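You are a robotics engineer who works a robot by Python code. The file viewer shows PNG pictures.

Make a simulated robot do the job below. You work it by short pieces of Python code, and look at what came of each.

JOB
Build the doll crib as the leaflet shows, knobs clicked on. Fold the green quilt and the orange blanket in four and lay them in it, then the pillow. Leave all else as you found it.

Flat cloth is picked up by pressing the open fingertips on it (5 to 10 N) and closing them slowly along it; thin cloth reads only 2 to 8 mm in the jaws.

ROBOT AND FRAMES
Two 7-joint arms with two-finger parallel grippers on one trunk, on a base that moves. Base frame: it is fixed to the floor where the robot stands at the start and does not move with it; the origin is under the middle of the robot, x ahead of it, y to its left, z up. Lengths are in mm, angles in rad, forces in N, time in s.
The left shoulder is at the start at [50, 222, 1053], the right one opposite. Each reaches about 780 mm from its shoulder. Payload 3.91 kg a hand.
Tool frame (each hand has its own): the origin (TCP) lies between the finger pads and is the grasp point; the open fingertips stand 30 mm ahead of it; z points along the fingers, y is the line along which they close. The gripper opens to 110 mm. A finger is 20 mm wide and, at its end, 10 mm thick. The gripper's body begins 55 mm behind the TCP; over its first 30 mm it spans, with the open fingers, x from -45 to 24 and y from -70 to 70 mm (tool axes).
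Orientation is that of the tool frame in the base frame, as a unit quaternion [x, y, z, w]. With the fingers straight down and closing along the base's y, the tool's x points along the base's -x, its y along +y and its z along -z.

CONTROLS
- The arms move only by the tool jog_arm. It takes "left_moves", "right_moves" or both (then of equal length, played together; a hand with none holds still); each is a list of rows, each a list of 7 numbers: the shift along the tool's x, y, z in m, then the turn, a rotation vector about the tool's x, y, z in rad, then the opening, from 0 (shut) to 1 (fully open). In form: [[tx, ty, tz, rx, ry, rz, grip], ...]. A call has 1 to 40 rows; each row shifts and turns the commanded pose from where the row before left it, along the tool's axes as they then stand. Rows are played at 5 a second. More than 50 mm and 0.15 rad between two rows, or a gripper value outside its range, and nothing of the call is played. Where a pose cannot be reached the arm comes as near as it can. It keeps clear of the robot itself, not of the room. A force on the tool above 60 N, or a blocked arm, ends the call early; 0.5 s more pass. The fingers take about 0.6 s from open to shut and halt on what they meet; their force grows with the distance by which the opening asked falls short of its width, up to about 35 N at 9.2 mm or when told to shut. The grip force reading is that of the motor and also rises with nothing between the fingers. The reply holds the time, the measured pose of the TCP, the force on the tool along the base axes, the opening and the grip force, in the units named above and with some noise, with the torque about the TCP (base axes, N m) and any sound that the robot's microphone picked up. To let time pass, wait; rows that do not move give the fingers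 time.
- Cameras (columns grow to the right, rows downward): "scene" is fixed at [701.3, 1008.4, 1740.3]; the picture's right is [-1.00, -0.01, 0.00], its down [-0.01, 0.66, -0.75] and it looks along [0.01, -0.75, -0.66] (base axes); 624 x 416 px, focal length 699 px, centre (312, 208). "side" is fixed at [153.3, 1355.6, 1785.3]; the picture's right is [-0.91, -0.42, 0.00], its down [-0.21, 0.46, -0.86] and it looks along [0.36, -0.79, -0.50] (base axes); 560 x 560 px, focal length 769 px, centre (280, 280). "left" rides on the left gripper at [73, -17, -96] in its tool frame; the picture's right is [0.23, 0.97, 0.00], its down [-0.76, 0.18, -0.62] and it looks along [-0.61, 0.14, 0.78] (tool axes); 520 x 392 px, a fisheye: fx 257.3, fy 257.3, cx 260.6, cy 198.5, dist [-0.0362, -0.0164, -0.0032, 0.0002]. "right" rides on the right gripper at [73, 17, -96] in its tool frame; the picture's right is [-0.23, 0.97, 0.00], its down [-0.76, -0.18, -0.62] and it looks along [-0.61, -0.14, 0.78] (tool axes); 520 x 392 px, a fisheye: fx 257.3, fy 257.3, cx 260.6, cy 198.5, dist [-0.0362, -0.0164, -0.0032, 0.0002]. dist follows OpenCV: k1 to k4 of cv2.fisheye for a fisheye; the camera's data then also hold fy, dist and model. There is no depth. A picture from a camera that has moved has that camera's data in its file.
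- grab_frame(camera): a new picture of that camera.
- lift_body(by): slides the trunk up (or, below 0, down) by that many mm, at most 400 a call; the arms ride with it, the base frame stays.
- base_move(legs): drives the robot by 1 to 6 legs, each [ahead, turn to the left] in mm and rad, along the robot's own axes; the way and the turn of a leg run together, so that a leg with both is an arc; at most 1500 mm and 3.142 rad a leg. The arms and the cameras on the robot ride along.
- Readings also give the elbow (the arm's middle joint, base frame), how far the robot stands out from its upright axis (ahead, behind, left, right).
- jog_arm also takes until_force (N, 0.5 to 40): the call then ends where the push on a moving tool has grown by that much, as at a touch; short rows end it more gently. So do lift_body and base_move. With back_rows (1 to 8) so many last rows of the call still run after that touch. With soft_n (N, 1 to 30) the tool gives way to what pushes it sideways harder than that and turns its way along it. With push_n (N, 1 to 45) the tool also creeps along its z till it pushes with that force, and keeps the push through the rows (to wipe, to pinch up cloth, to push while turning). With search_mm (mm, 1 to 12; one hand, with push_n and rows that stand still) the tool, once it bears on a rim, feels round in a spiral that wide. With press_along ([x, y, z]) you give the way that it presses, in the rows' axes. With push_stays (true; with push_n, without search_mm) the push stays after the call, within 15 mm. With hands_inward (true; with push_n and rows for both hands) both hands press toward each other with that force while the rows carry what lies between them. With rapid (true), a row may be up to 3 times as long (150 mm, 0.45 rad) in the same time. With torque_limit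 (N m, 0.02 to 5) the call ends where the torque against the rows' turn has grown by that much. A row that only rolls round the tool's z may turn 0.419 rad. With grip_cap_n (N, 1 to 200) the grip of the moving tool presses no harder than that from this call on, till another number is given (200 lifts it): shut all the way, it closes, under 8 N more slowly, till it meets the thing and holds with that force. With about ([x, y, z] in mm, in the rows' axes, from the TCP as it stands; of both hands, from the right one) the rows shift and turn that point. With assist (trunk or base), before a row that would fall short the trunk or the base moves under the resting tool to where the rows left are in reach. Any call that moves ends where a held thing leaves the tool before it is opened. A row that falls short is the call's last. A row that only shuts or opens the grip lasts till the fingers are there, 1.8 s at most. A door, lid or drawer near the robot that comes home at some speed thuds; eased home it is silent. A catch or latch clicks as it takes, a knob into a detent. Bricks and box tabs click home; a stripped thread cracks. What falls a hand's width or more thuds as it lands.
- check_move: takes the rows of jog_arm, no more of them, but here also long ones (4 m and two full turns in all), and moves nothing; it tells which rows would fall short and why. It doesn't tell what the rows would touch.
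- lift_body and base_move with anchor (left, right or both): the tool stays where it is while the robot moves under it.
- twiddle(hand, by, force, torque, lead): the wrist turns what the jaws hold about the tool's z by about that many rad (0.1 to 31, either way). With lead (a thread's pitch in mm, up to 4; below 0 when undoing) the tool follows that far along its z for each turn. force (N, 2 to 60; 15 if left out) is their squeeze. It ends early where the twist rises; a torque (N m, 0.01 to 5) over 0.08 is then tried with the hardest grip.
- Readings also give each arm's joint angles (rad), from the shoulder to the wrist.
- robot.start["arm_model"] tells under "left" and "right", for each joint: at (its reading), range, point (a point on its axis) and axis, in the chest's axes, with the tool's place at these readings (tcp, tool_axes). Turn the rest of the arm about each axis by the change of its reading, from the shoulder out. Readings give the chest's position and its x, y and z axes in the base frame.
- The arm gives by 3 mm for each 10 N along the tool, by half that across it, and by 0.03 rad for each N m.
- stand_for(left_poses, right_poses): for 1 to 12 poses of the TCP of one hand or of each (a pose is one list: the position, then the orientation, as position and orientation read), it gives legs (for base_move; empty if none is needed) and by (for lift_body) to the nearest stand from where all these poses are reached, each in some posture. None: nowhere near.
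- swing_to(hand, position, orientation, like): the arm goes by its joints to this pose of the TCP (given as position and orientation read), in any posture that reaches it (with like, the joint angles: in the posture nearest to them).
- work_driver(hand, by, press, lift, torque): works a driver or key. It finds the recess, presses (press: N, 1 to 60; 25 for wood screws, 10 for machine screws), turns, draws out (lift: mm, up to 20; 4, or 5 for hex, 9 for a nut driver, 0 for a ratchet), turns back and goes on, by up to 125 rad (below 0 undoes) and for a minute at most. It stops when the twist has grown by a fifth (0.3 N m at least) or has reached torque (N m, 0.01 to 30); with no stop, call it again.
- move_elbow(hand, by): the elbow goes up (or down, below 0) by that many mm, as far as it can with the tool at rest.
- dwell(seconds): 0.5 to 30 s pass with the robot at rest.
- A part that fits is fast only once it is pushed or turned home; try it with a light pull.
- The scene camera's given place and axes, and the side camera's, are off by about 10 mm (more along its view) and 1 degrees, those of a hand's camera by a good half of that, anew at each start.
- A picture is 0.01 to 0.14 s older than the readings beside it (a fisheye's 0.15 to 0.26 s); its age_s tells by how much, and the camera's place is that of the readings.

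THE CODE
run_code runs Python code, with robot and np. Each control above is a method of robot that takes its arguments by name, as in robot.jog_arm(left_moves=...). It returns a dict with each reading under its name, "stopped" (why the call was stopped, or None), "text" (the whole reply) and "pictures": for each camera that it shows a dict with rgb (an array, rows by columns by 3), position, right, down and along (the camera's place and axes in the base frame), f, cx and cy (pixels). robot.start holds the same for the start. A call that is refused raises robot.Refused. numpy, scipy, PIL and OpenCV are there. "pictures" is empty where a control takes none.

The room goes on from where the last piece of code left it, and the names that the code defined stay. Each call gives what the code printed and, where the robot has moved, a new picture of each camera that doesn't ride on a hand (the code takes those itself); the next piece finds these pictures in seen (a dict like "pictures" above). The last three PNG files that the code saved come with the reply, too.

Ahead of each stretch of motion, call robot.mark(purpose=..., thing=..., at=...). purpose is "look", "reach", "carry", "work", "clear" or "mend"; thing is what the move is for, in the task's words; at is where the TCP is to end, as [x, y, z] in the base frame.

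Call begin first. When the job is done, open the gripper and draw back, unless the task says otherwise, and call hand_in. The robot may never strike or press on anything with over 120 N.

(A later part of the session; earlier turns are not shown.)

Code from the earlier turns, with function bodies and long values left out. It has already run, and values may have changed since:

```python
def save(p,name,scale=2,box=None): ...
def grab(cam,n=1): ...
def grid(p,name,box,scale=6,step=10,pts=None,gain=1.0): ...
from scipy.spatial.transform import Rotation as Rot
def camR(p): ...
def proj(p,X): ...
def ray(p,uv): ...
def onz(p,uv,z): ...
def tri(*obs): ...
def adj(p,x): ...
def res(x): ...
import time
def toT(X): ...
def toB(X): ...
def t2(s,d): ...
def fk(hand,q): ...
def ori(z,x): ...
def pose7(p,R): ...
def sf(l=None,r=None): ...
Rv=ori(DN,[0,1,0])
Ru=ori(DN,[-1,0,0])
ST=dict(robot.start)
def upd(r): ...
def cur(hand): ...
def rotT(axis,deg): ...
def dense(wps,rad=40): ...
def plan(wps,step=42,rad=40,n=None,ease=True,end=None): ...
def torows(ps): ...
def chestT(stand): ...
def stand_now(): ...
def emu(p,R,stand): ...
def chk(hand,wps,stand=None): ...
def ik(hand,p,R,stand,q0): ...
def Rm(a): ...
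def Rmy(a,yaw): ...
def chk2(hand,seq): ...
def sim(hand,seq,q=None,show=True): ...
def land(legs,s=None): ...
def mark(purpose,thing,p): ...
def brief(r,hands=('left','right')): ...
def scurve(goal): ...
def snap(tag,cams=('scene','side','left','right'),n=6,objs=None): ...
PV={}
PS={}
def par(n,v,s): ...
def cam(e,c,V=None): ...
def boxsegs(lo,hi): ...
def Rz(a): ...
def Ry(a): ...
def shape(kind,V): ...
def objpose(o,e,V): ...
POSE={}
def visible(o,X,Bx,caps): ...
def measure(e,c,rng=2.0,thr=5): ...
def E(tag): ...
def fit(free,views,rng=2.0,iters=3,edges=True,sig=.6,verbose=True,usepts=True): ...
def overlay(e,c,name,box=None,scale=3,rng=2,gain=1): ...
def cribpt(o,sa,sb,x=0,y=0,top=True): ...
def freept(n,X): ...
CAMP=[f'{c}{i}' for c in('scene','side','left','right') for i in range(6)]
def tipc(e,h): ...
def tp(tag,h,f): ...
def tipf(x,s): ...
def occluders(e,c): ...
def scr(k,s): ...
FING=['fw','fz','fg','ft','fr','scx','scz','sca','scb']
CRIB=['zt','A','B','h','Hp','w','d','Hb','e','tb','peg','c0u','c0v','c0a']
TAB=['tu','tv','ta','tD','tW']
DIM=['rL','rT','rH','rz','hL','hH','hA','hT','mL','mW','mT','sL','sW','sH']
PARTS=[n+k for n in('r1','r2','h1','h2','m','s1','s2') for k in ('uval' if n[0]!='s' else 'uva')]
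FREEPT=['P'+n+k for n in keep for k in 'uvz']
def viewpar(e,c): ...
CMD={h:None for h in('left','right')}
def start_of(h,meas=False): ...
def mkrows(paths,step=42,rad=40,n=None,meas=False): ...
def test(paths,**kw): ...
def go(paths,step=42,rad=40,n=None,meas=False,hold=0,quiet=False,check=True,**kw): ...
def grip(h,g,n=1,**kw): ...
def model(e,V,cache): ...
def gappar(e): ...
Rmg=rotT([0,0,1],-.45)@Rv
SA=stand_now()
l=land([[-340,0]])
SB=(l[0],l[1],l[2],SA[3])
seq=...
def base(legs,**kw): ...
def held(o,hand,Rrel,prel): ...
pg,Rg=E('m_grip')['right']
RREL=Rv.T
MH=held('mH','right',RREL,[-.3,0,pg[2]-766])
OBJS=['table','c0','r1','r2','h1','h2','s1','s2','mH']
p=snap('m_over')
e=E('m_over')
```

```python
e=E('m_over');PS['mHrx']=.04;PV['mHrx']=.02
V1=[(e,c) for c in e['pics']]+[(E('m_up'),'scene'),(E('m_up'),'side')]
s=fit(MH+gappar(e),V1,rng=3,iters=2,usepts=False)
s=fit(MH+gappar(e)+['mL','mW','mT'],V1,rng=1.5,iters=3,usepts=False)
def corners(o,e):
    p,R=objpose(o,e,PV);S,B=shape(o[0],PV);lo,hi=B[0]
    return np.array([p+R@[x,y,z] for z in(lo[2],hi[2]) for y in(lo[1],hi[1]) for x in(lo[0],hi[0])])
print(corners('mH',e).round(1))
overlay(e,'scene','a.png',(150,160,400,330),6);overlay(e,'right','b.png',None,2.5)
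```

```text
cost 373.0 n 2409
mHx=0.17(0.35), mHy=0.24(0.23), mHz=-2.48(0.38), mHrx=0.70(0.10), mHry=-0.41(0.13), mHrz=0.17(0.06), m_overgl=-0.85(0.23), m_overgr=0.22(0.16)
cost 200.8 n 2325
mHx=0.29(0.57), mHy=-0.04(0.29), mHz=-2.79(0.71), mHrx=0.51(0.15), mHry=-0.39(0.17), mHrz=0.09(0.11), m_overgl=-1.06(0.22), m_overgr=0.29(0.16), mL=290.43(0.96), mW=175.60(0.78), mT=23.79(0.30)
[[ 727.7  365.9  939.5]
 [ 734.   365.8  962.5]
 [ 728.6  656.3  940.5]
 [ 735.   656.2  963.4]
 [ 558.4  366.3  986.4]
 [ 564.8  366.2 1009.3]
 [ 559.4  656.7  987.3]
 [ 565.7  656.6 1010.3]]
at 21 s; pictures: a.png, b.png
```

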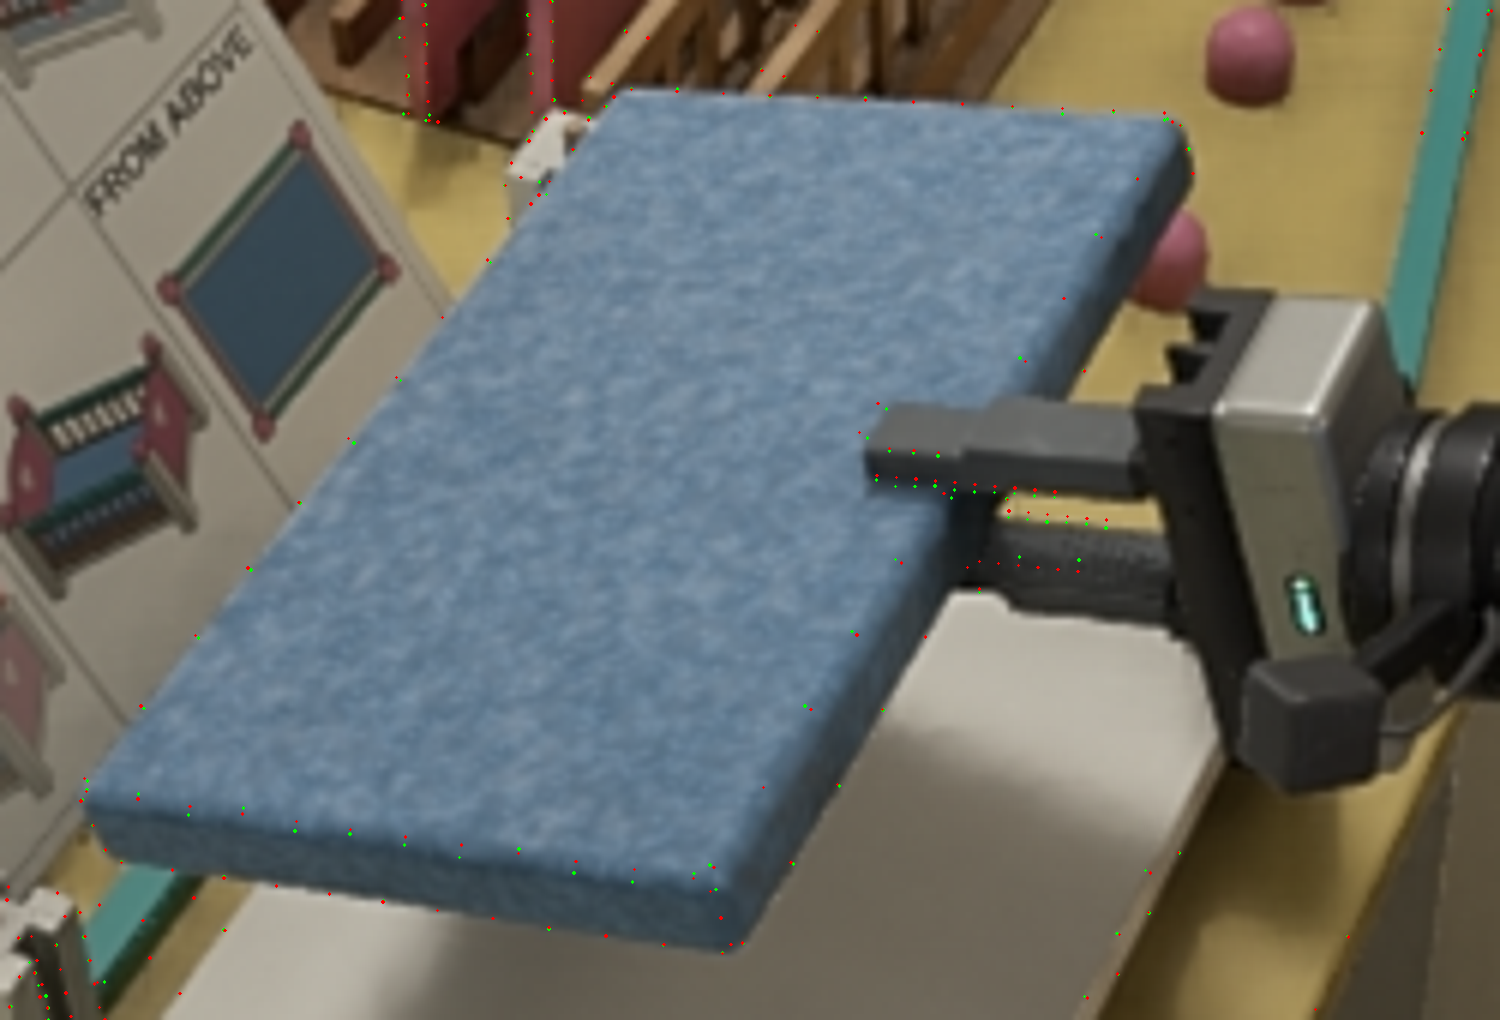

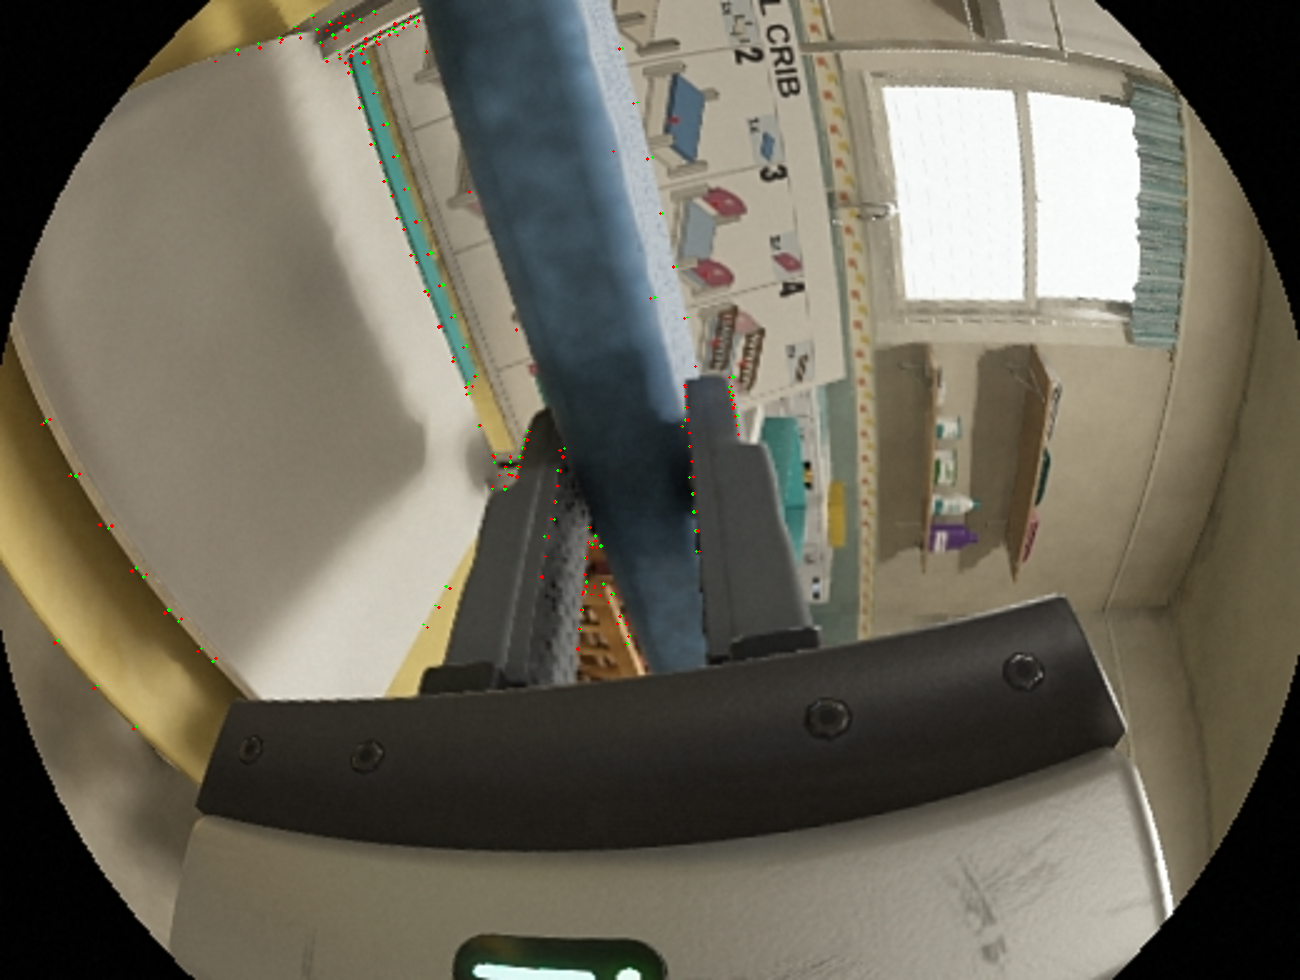

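```python
def mpose(al,zc,u=647.7):
    R=Rmy(al-.5,0)@Rot.from_rotvec([0,np.radians(.39),0]).as_matrix()
    return np.array([u,511.6,zc])-R@[0,-.8,94.4],R
w1=mpose(18,935);w2=mpose(16,860);w3=mpose(8,829)
for w in (w1,w2,w3):
    e2=dict(e);e2['right']=w;c=corners('mH',e2);print(w[0],c.min(0),c.max(0),c[:4,0],c[:4,2])
test({'right':[w1,w2,w3]},step=20,rad=15)
```

```text
[557.91 510.96 964.15] [560.63 365.7  896.17] [735.1  656.18 973.5 ] [727.63 734.98 727.75 735.1 ] [896.17 918.8  896.59 919.22]
[556.95 510.96 886.  ] [560.14 365.7  823.99] [735.6  656.18 895.7 ] [728.93 735.49 729.04 735.6 ] [823.99 846.86 824.41 847.28]
[554.21 510.96 842.11] [559.26 365.7  804.64] [736.51 656.18 853.1 ] [733.15 736.47 733.2  736.51] [804.64 828.2  805.08 828.64]
10 rows: every row is in reach
at 21 s; pictures: scene, side
```

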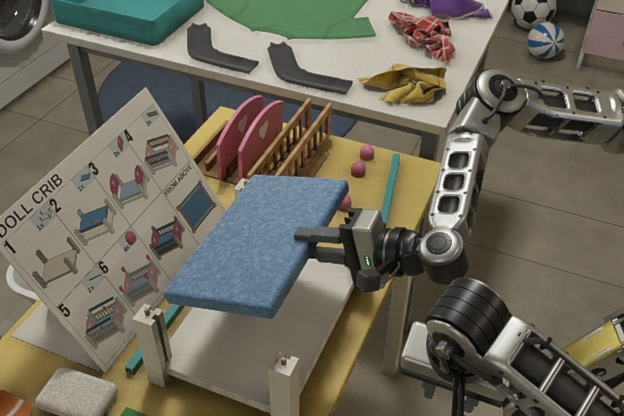

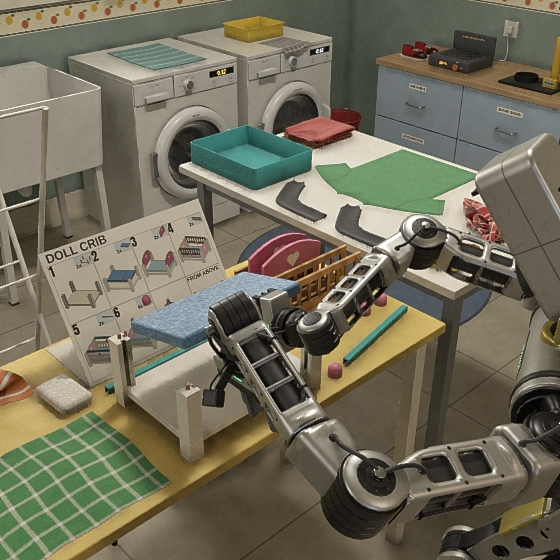

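```python
w3=mpose(8,828.3)
r=go({'right':[w1,w2,w3]},step=17,rad=15,meas=True)
print(toT(ST['right_elbow']))
p=snap('m_down');e=E('m_down');print(corners('mH',e).round(1))
overlay(e,'scene','a.png',(110,160,450,416),4);overlay(e,'left','b.png',(300,60,520,280),5)
```

```text
t 23.5 stopped: None
  right [554.  509.9 841.6] z [0.992, 0.001, -0.128] x [-0.001, 1.0, -0.003] F [-1.2 -0.3  1.6] M [-0.26  0.72  0.25] gap 24.0 27.3 q [1.492, -0.161, -2.182, 1.126, -2.78, 1.576, 0.576]
  > right joints allow a turn about the tool's z of: [2.443, -3.665]
[ 367.56  264.07 1018.  ]
[[732.3 363.6 805.1]
 [735.5 363.7 828.7]
 [733.9 654.1 804.6]
 [737.1 654.1 828.2]
 [558.3 364.6 829.1]
 [561.6 364.7 852.7]
 [559.9 655.1 828.5]
 [563.2 655.1 852.1]]
at 24 s; pictures: scene, side, a.png, b.png
```

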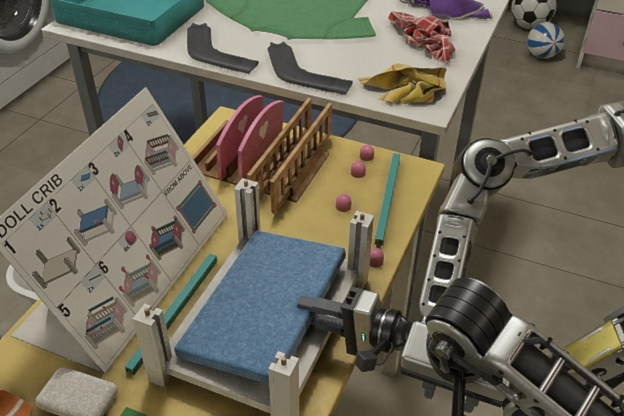

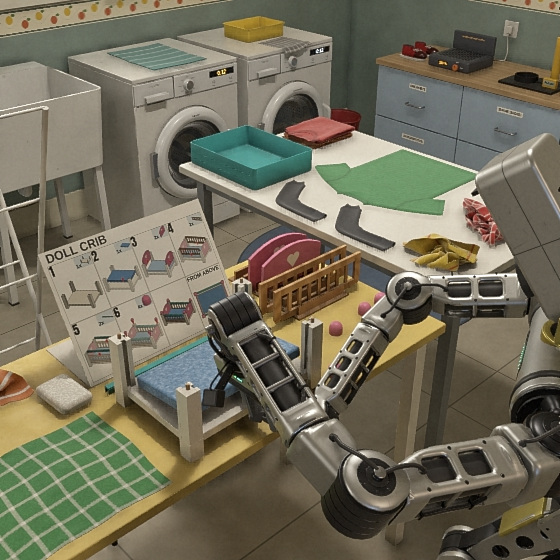

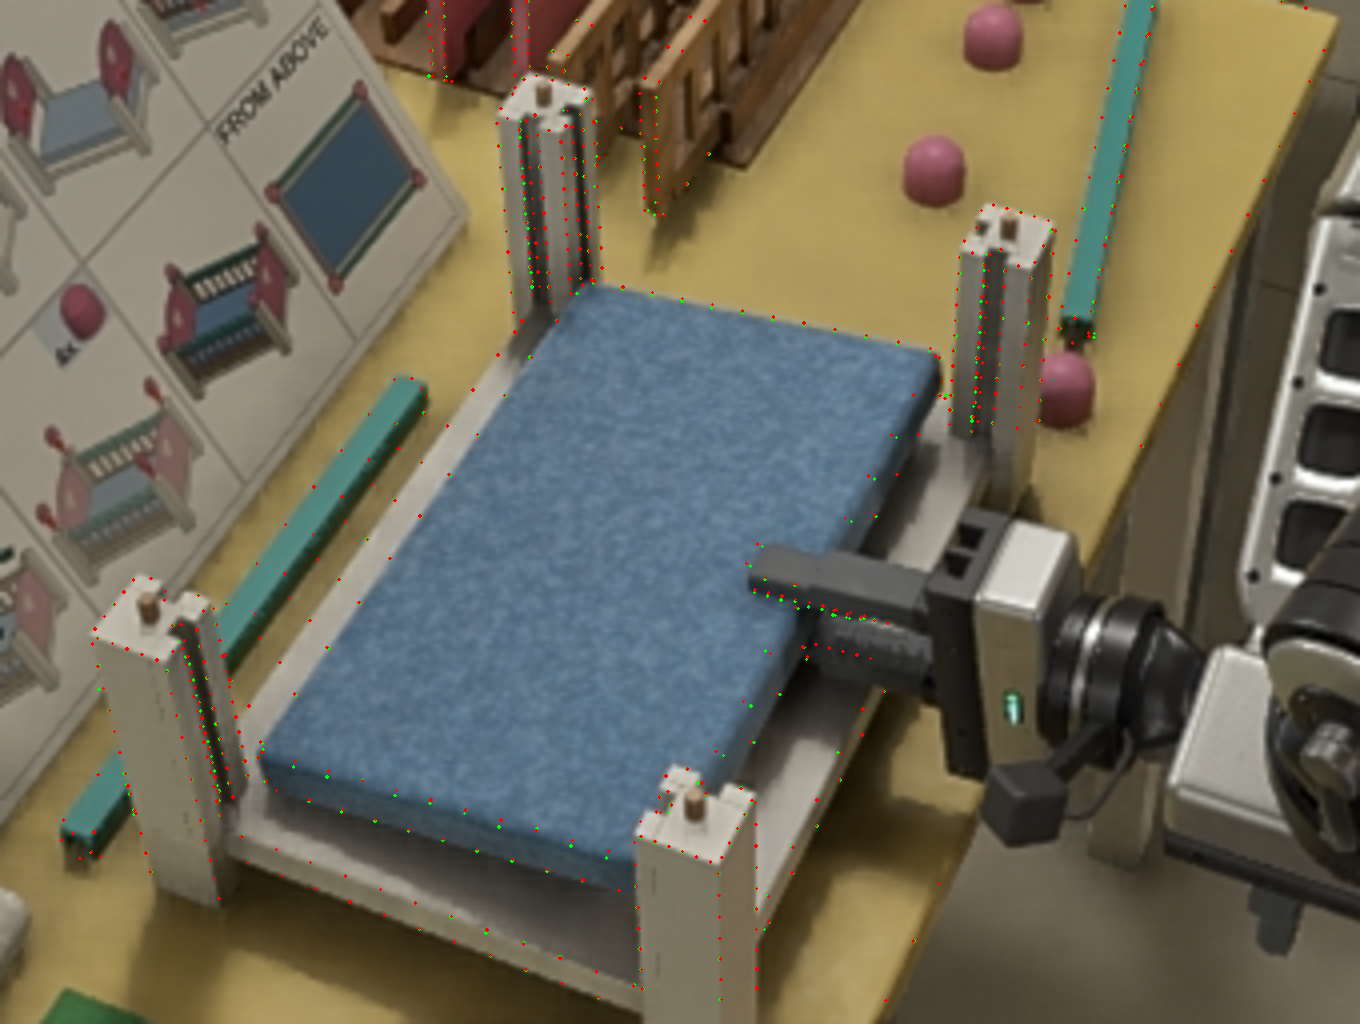

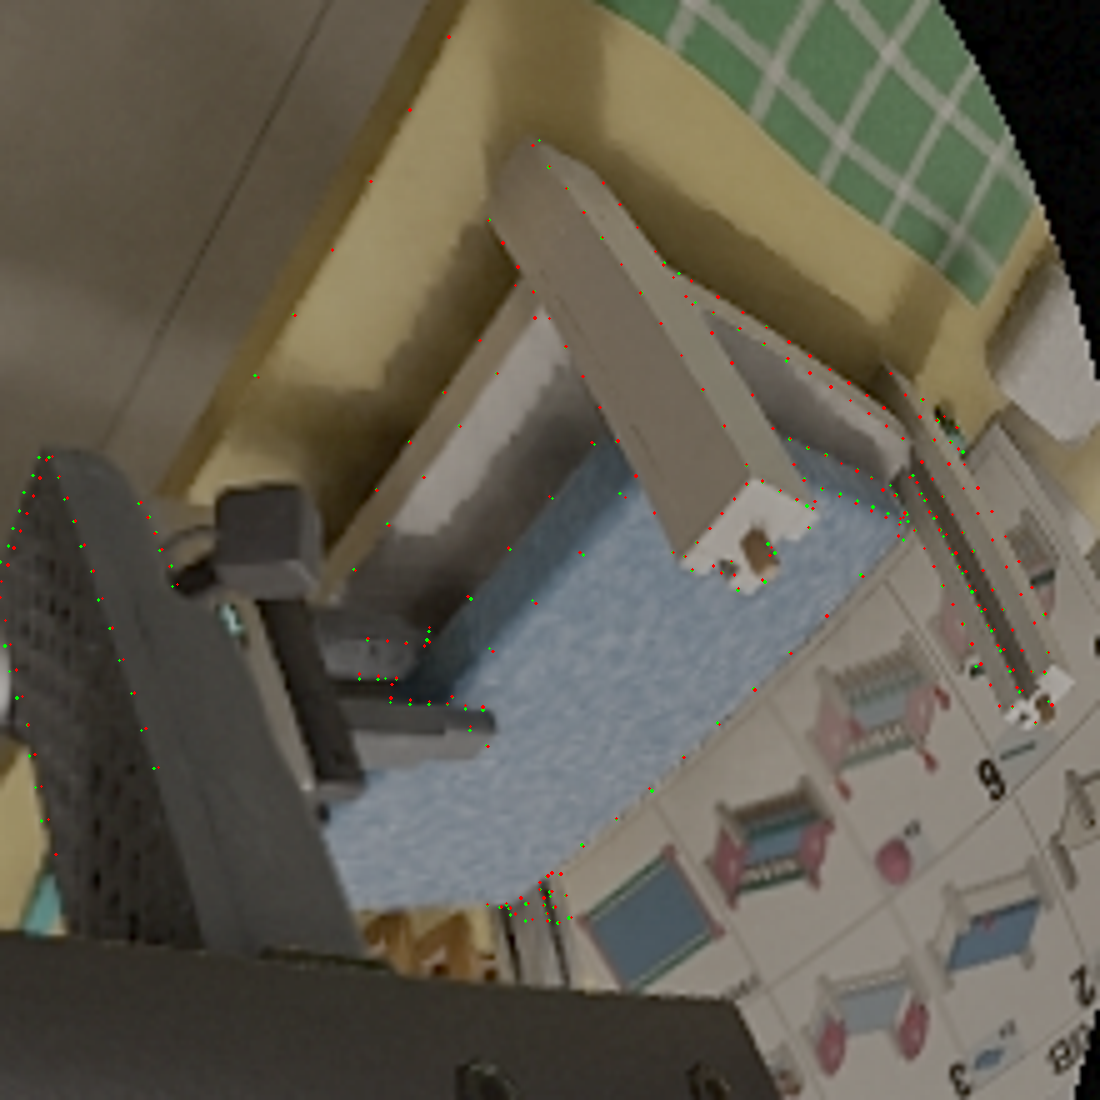

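```python
p0,R0_=cur('right')
r=go({'right':[(p0+[0.3,2,-1.8],R0_)]},n=2,meas=True)
mark('clear','mattress',(500,511.9,842))
p1=p0+[0.3,2,-1.8]
r=go({'right':[(p1,R0_,.29)]},n=1)
r=go({'right':[(p1+[-25,0,-1],R0_,.29),(p1+[-55,0,2],R0_,.29)]},n=4,rad=8)
OBJS=['table','c0','r1','r2','h1','h2','s1','s2','mC']
for k,v,sg in(('u',647.7,8),('v',511.6,8),('a',0,.03)): par('mC'+k,v,sg)
POSE['mC']=lambda e,V:(np.array([V['mCu'],V['mCv'],V['zt']+V['Hb']+12.5])+Rz(V['mCa'])@[V['mW']/2,0,0],Rz(V['mCa'])@Ry(-np.pi/2))
p=snap('m_done');e=E('m_done')
s=fit(['mCu','mCv','mCa'],[(e,c) for c in e['pics']],rng=3,iters=3,usepts=False)
overlay(e,'scene','a.png',(110,160,450,416),4);overlay(e,'right','b.png',None,2.5)
```

```text
t 24.2 stopped: None
  right [554.3 511.7 840.4] z [0.993, -0.001, -0.122] x [0.001, 1.0, -0.002] F [-2.2 -1.4  2.9] M [-0.27  0.26  0.15] gap 24.0 27.8 q [1.484, -0.171, -2.185, 1.105, -2.784, 1.573, 0.574]
  > right joints allow a turn about the tool's z of: [2.443, -3.665]
t 25.5 stopped: None
  right [555.2 511.7 840.2] z [0.992, 0.005, -0.129] x [-0.006, 1.0, -0.007] F [-0.7  0.2  0.2] M [-0.25  0.43  0.07] gap 32.2 0.1 q [1.489, -0.164, -2.183, 1.115, -2.782, 1.564, 0.571]
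  > right joints allow a turn about the tool's z of: [2.443, -3.665]
t 26.7 stopped: None
  right [499.5 511.6 842.3] z [0.992, 0.007, -0.129] x [-0.008, 1.0, -0.004] F [-0.5 -0.2  1.3] M [-0.09  0.63  0.19] gap 32.2 0.0 q [1.501, -0.19, -2.164, 1.279, -2.763, 1.738, 0.611]
  > right joints allow a turn about the tool's z of: [2.443, -3.84]
cost 265.7 n 1663
mCu=643.44(0.26), mCv=512.34(0.27), mCa=-0.06(0.16)
at 27 s; pictures: scene, side, a.png, b.png
```

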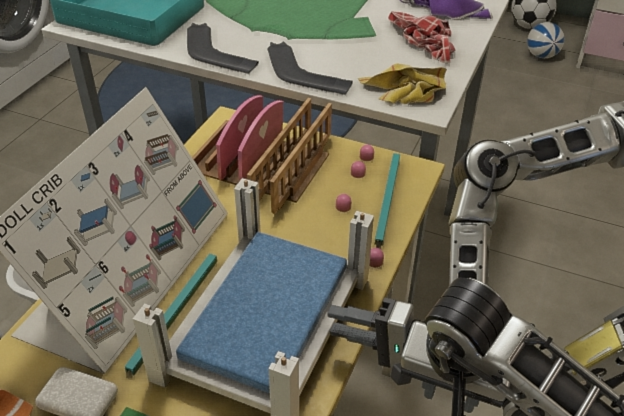

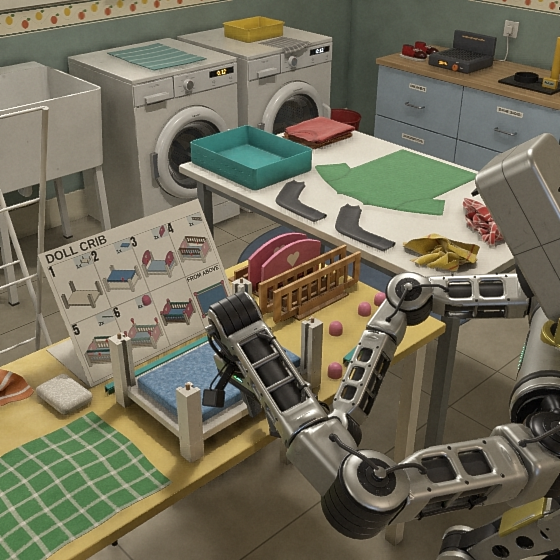

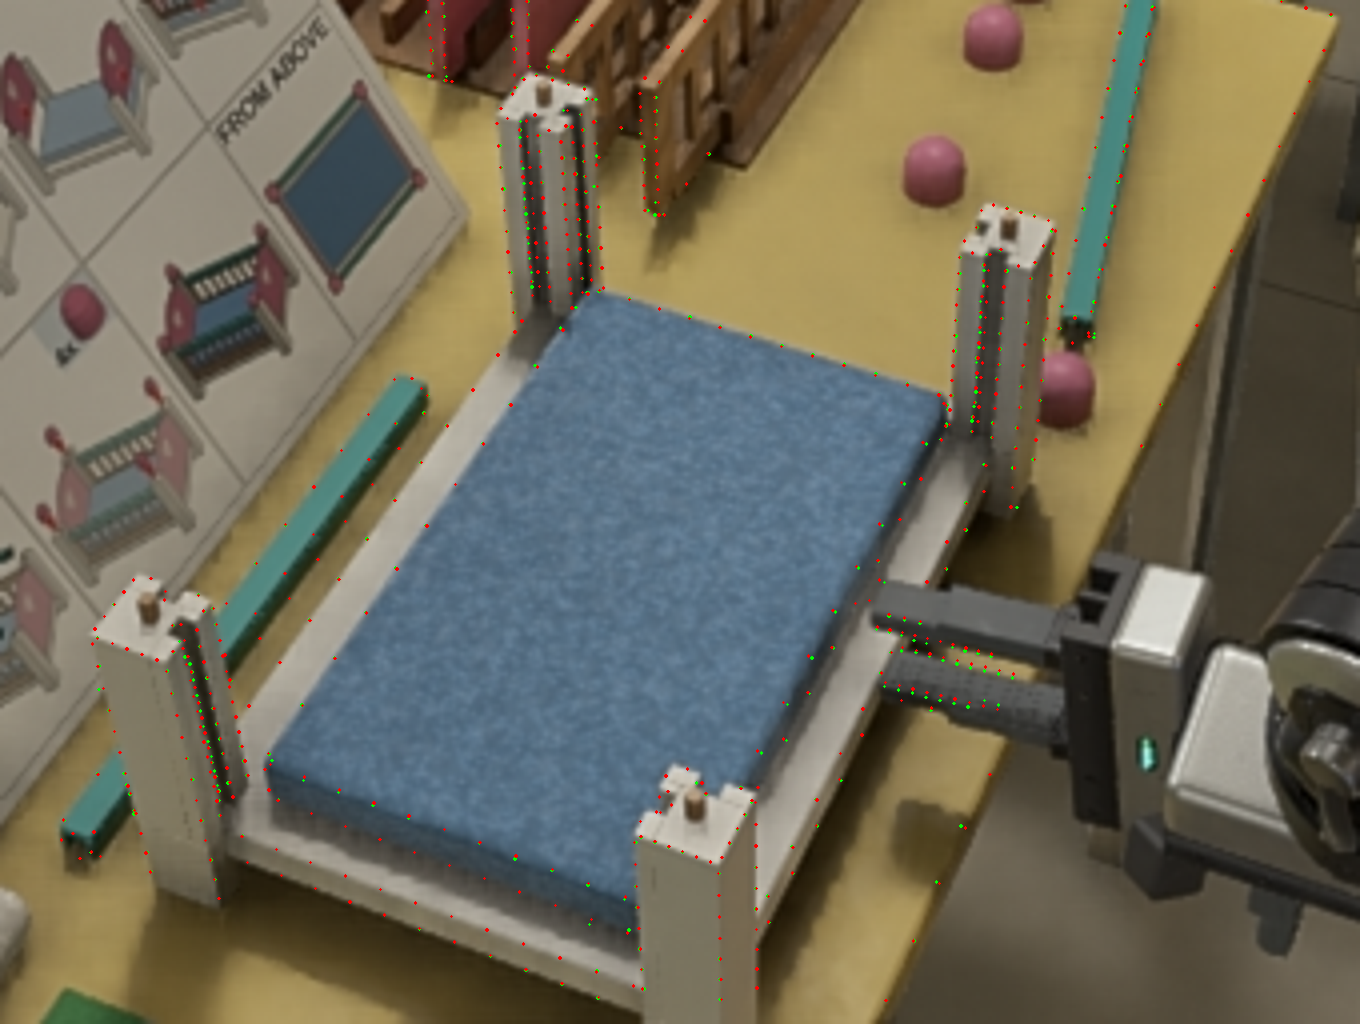

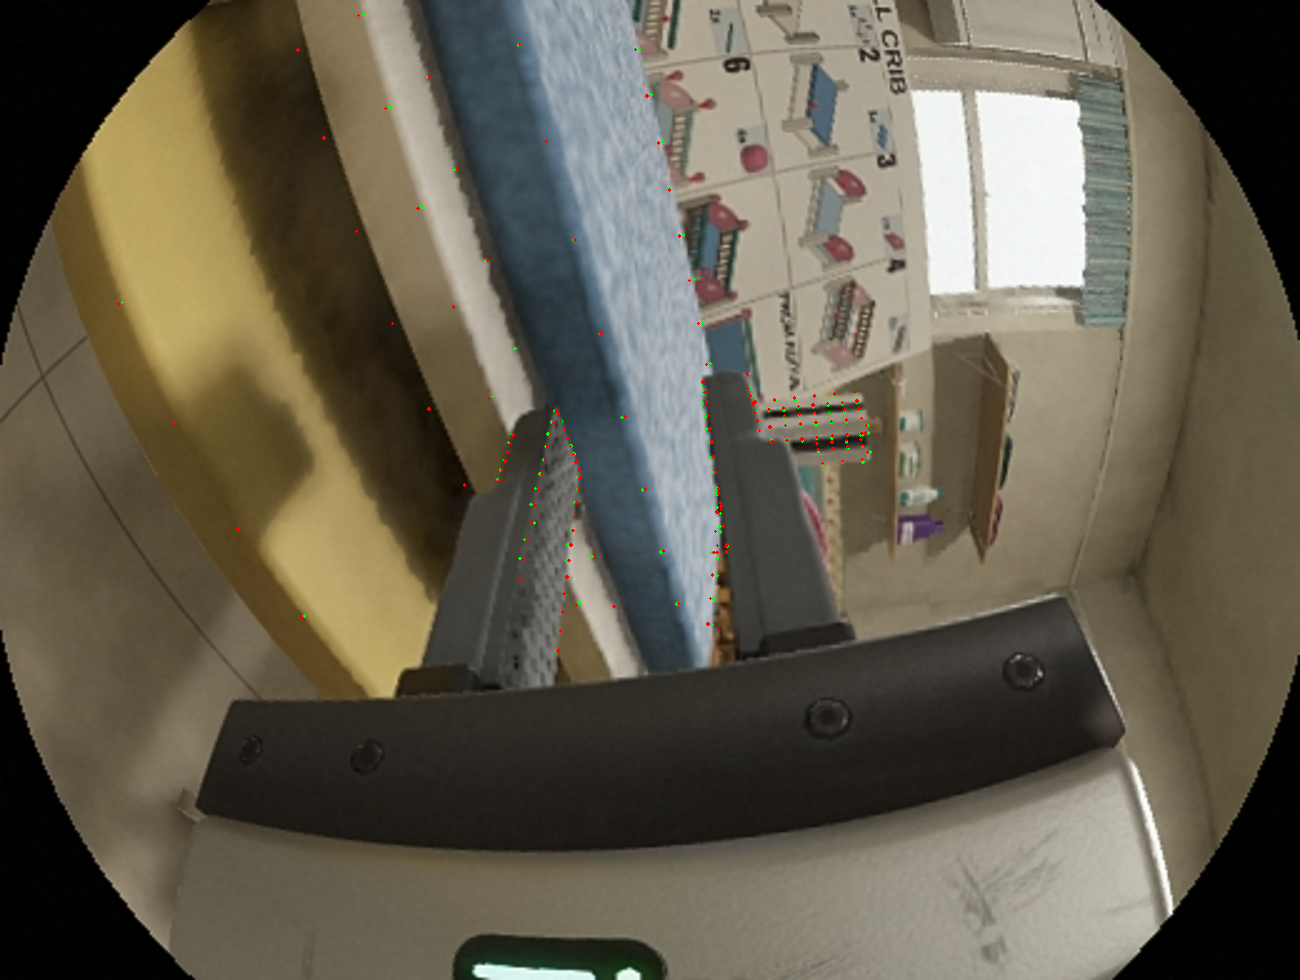

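```python
SB=stand_now();A2=(292,435,19,SB[3])
def inv_emu(p,R,stand): return emu(p,R,stand)
pH,RH=emu((848.5,103,985),Rv,A2);print(pH)
back=[((480,500,880),Rm(15),.29),((480,380,985),Rm(50),.29),((520,180,1010),Rm(85),.29),(pH,RH,.29)]
test({'right':back})
seq=[(w[0],w[1],SB) for w in back]+[((848.5,103,890),Rv,A2),((848.5,103,1060),Rv,A2),((648,672,1065),Ru,A2),((648,672,925),Ru,A2),((648,600,1030),Ru,A2),((900,103,990),Rv,A2),((900,103,890),Rv,A2),((900,103,1060),Rv,A2),((648,352,1065),Ru,A2),((648,352,925),Ru,A2)]
print(chk2('right',seq[:9]));print(chk2('right',seq[:4]+seq[9:]))
```

```text
[574.   -13.14 985.  ]
17 rows: every row is in reach
every row is in reach
every row is in reach
at 27 s; pictures: scene, side
```

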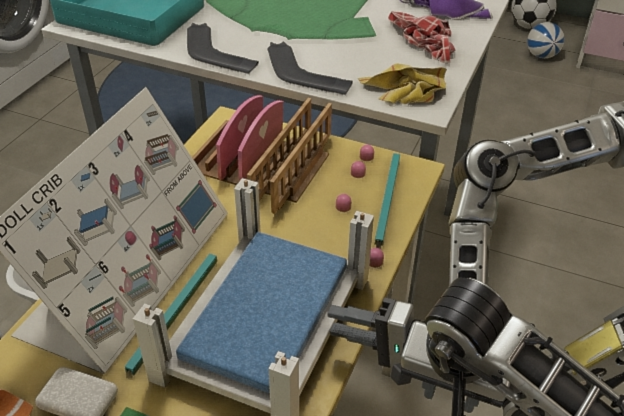

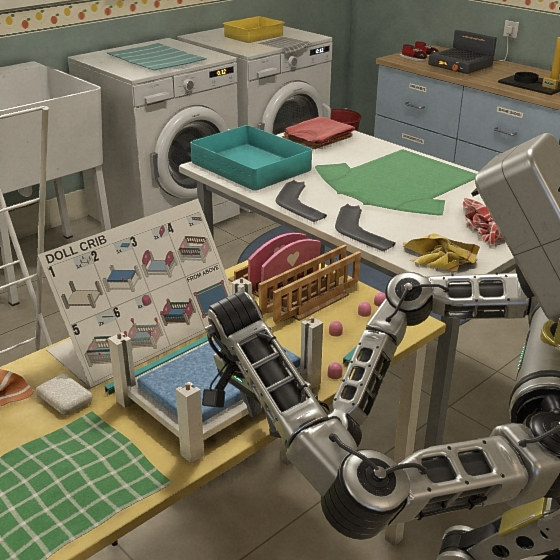

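```python
mark('reach','end board',(848.5,103,890))
r=go({'right':back},meas=True);print(toT(ST['right_elbow']))
legs=scurve(np.array(A2[:3],float));print(legs)
r=base(legs)
p=snap('h1_pre');e=E('h1_pre')
overlay(e,'right','a.png',None,3);overlay(e,'left','b.png',None,2.5)
```

```text
t 30.7 stopped: None
  right [572.3 -13.9 983.7] z [0.001, 0.006, -1.0] x [-0.073, 0.997, 0.006] F [-1.6  0.4  0.7] M [-0.1  -0.14 -0.02] gap 32.2 0.1 q [1.913, 1.309, -1.599, 1.407, -1.527, 1.88, -1.129]
  > right joints allow a turn about the tool's z of: [4.014, -1.745]
[ 323.55 -131.73 1084.9 ]
[[169.78635643573298, 0.20540940923920628], [169.78635643573298, -0.28258807343925635]]
t 33.6 stopped: None
  left [ 644.2  837.3 1030.1] z [-0.015, -0.258, -0.966] x [0.066, 0.964, -0.259] F [-0.4  1.5  3.2] M [-0.01  0.01  0.02] gap 36.7 0.1 q [1.803, 0.888, -1.379, 1.45, 1.951, -1.892, -1.283]
  right [853.7 108.  984.3] z [-0.002, 0.004, -1.0] x [0.0, 1.0, 0.004] F [-0.2 -0.2 -0.2] M [-0.01 -0.07  0.  ] gap 32.2 0.2 q [1.911, 1.304, -1.599, 1.401, -1.527, 1.885, -1.131]
[ 297.5  438.5   19.2 1052.8]
at 34 s; pictures: scene, side, a.png, b.png
```

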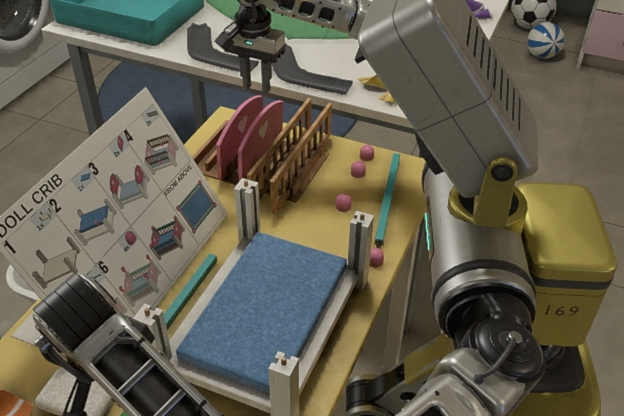

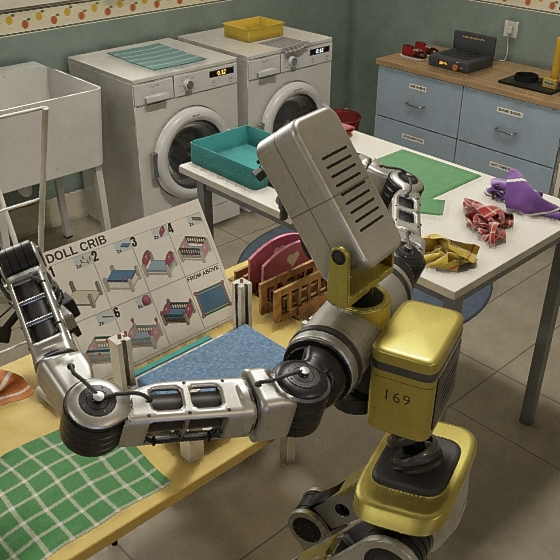

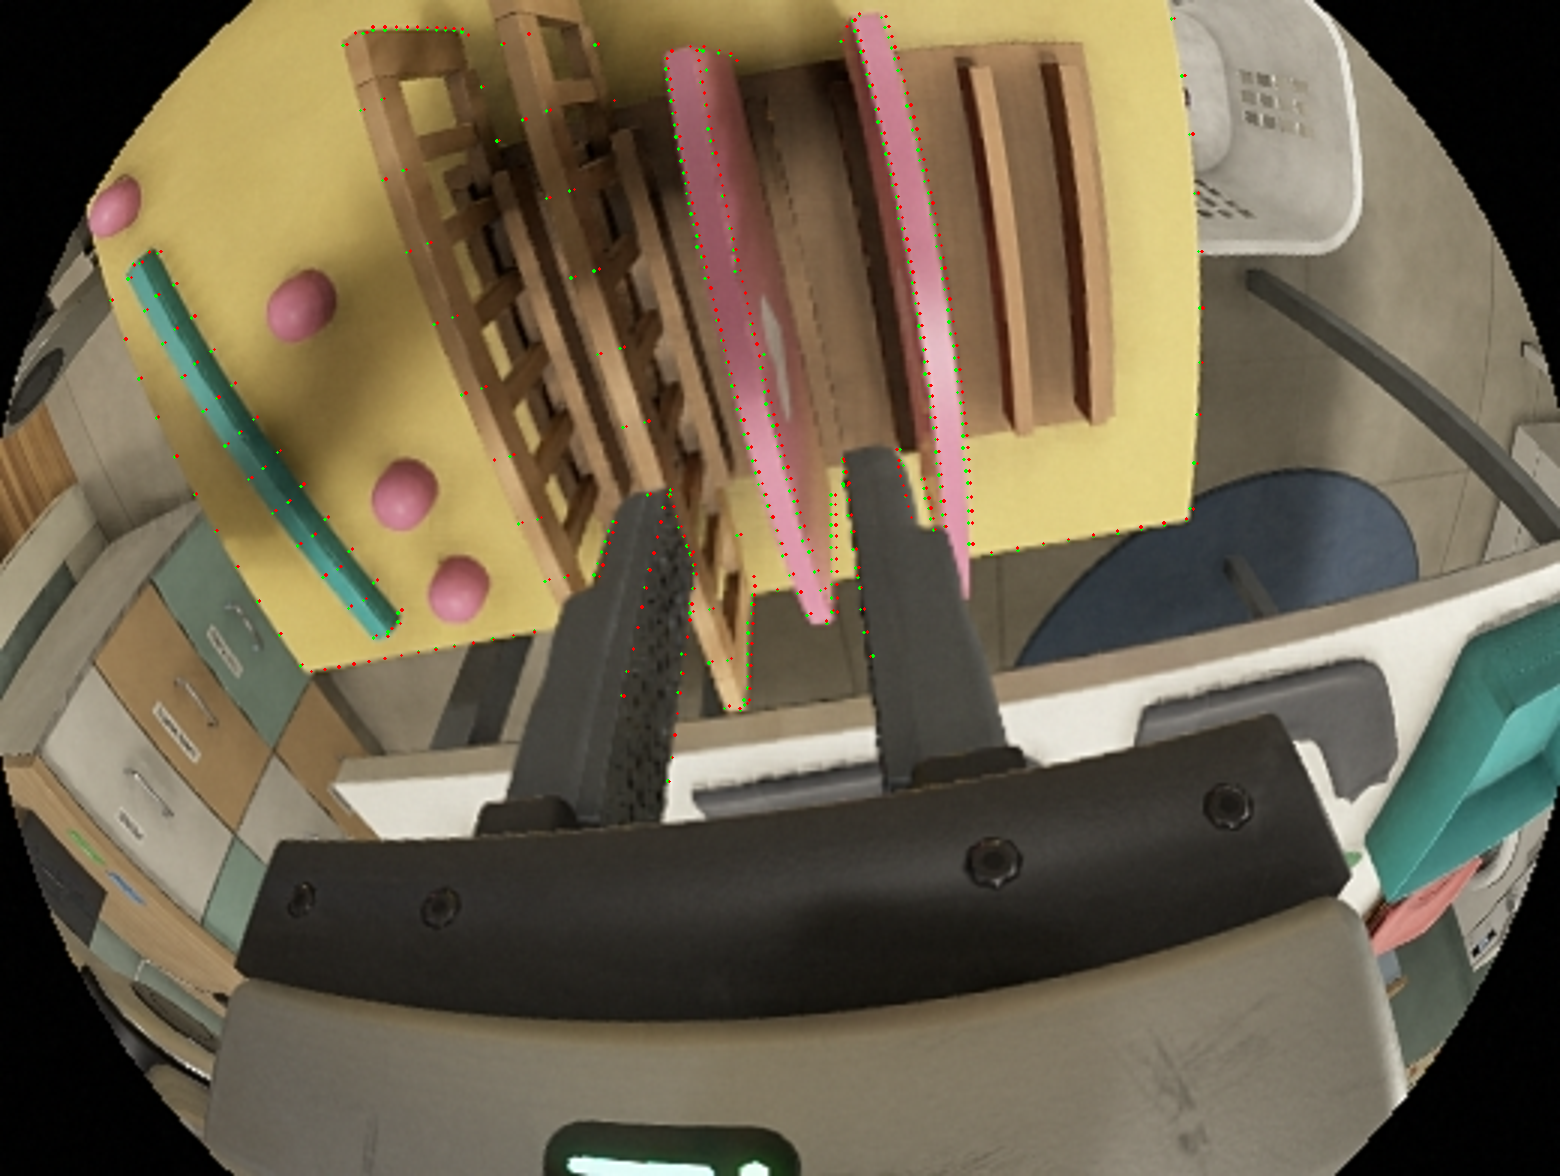

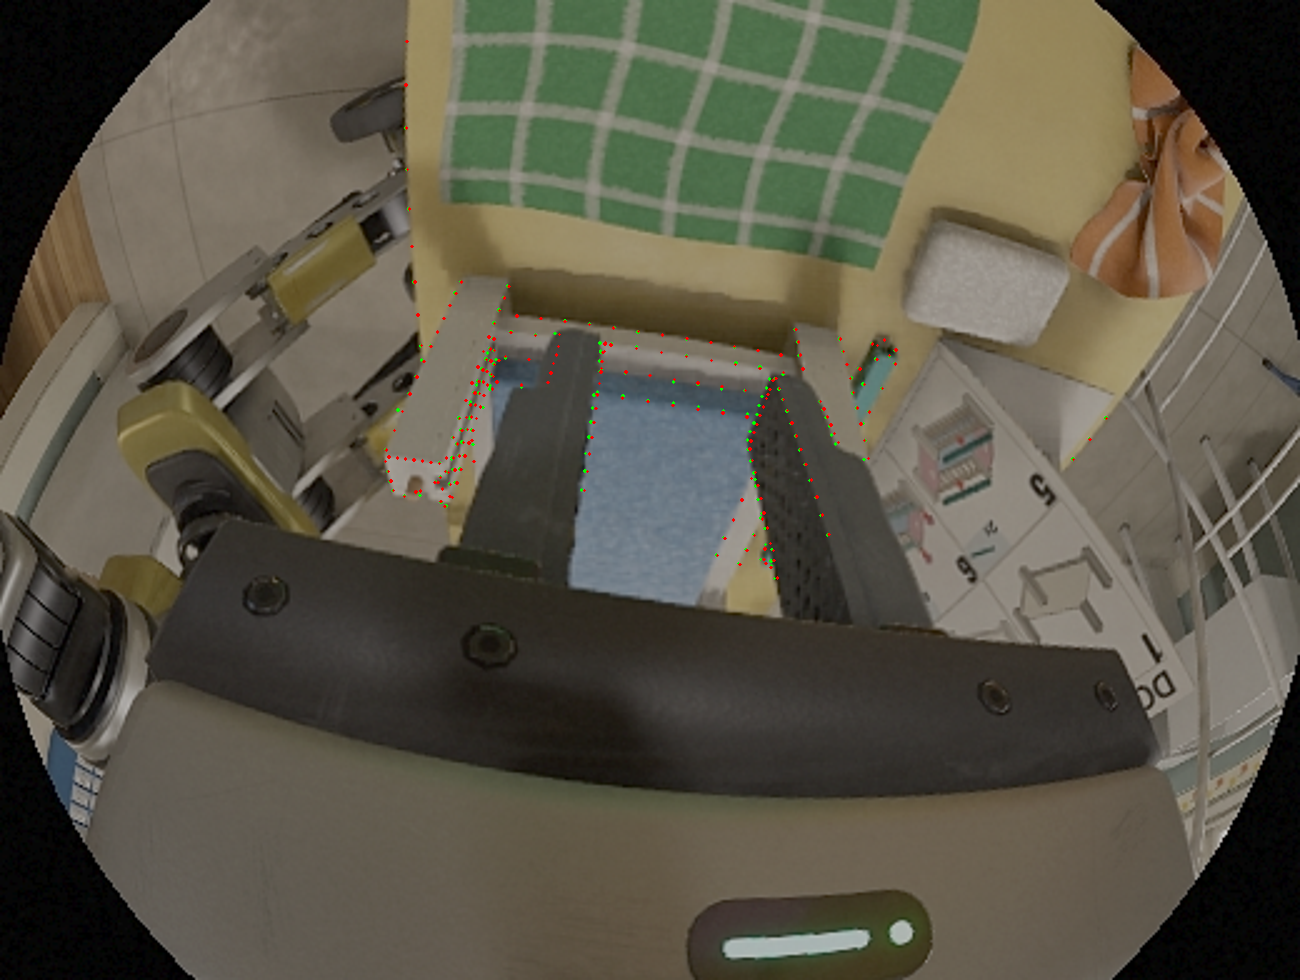

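```python
def newcrib(n,old):
    for k,sg in(('u',2),('v',2),('a',.01)): par(n+k,PV[old+k],sg)
    return [n+k for k in 'uva']
C1=newcrib('c1','c0')
OBJS=['table','c1','r1','r2','h1','h2','s1','s2','mC']
for t in('m_done','h1_pre'): E(t)['objs']=list(OBJS)
for t in('m_grip','m_up','m_over','m_down'): E(t)['objs']=[o for o in E(t)['objs']]
def vw(*a): return [(E(t),c) for t,cs in a for c in ({'s':'scene','d':'side','l':'left','r':'right'}[k] for k in cs)]
VIEWS=vw(('start','sdlr'),('A','sdlr'),('m_pre','slr'),('m_up','sr'),('m_over','sdlr'),('m_down','l'),('m_done','sr'),('h1_pre','slr'))
def vps(views):
    out=[]
    for e,c in views:
        if c in('left','right'): out+=viewpar(e,c)
    for e,c in views:
        if e['tag'] not in('start','A'): out+=[k for k in gappar(e) if k not in out]
    return out
def show(ks): print(', '.join(f'{k}={PV[k]*(57.3 if PS[k]<.2 else 1):.2f}' for k in ks))
t0=time.time()
ALL=CAMP+CRIB+C1+TAB+DIM+PARTS+FING+FREEPT+MH+['mCu','mCv','mCa']
s=fit(ALL+vps(VIEWS),VIEWS,rng=1.5,iters=2,verbose=False);print(time.time()-t0,s.cost,len(s.fun))
show(CAMP);show(CRIB+C1);show(DIM);show(PARTS);show(FING);show([k for k in vps(VIEWS) if 'right' in k])
```

```text
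35.91548490524292 769.7165083555172 9565
scene0=-10.72, scene1=-0.27, scene2=18.66, scene3=-0.68, scene4=0.35, scene5=-0.39, side0=-1.25, side1=-2.14, side2=1.58, side3=-0.05, side4=0.67, side5=-0.06, left0=-5.98, left1=5.81, left2=2.88, left3=0.50, left4=0.02, left5=0.27, right0=2.30, right1=-4.03, right2=-3.19, right3=-0.40, right4=0.43, right5=-0.27
zt=758.62, A=220.08, B=320.05, h=15.91, Hp=161.72, w=9.43, d=6.67, Hb=46.34, e=5.58, tb=17.49, peg=9.99, c0u=647.55, c0v=511.46, c0a=0.02, c1u=647.56, c1v=511.39, c1a=-0.01
rL=299.46, rT=8.06, rH=88.52, rz=8.44, hL=199.51, hH=99.38, hA=29.26, hT=8.08, mL=291.61, mW=176.32, mT=23.97, sL=279.54, sW=14.53, sH=17.26
r1u=753.90, r1v=103.87, r1a=-0.51, r1l=-0.01, r2u=804.40, r2v=103.52, r2a=-0.57, r2l=-0.36, h1u=853.93, h1v=103.02, h1a=-0.58, h1l=-2.49, h2u=904.22, h2v=102.43, h2a=-0.50, h2l=-2.53, mu=965.65, mv=102.33, ma=-0.51, ml=-0.54, s1u=559.02, s1v=106.23, s1a=10.63, s2u=809.13, s2v=546.55, s2a=-0.35
fw=9.66, fz=29.11, fg=0.76, ft=9.39, fr=-0.30, scx=23.41, scz=-64.83, sca=25.11, scb=45.80
startright0=-0.32, startright1=-0.37, startright2=-0.34, startright3=0.10, startright4=-0.00, startright5=0.00, Aright0=-0.33, Aright1=0.00, Aright2=-0.43, Aright3=0.07, Aright4=0.04, Aright5=-0.13, m_preright0=-0.11, m_preright1=-0.23, m_preright2=0.92, m_preright3=0.02, m_preright4=0.17, m_preright5=0.07, m_upright0=-0.52, m_upright1=-0.03, m_upright2=0.29, m_upright3=0.03, m_upright4=0.04, m_upright5=-0.04, m_overright0=-0.32, m_overright1=-0.26, m_overright2=-0.09, m_overright3=-0.02, m_overright4=0.02, m_overright5=-0.03, m_doneright0=0.61, m_doneright1=-0.09, m_doneright2=0.20, m_doneright3=0.01, m_doneright4=0.02, m_doneright5=0.06, h1_preright0=0.14, h1_preright1=0.04, h1_preright2=-0.29, h1_preright3=-0.03, h1_preright4=-0.09,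 h1_preright5=0.06
at 34 s; pictures: none, as the robot has not moved
```

```python
Rg=rotT([0,0,1],-.55)@Rv
r=go({'right':[((853.2,103,930),Rg,.25),((853.2,103,875),Rg,.25)]},step=30,meas=True,rad=20)
r=grip('right',0,1,grip_cap_n=200)
pg,Rg_=cur('right')
def heldfrom(o,src,hand):
    "offsets of the thing from its place at rest"
    p,R=cur(hand);q,Q=objpose(src,None,PV);prel=R.T@(q-p);prel[1]=0
    ks=held(o,hand,RREL,prel);PS[o+'x']=1.;PS[o+'z']=1.;PS[o+'y']=.3;PS[o+'rx']=.005;PS[o+'ry']=.006;PS[o+'rz']=.003;print(prel);return ks
H1=heldfrom('hA','h1','right') if False else heldfrom('h3','h1','right')
OBJS=['table','c1','r1','r2','h2','s1','s2','mC','h3']
p=snap('h1_grip');e=E('h1_grip');overlay(e,'right','a.png',None,3)
```

```text
t 35.6 stopped: None
  right [852.3 103.  874.1] z [-0.003, 0.002, -1.0] x [0.009, 1.0, 0.002] F [ 0.1 -0.6 -0.7] M [ 0.03  0.15 -0.01] gap 28.1 0.0 q [1.682, 1.382, -1.667, 1.491, -1.546, 1.588, -1.119]
  > right joints allow a turn about the tool's z of: [4.014, -1.745]
t 36.2 stopped: None
  right [852.4 103.1 874.1] z [-0.002, 0.001, -1.0] x [0.009, 1.0, 0.001] F [ 0.9 -0.5 -1.1] M [ 0.01  0.13 -0.01] gap 7.7 35.5 q [1.682, 1.382, -1.667, 1.491, -1.548, 1.587, -1.119]
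  > right joints allow a turn about the tool's z of: [4.014, -1.745]
[ -0.19   0.   107.04]
at 36 s; pictures: scene, side, a.png
```

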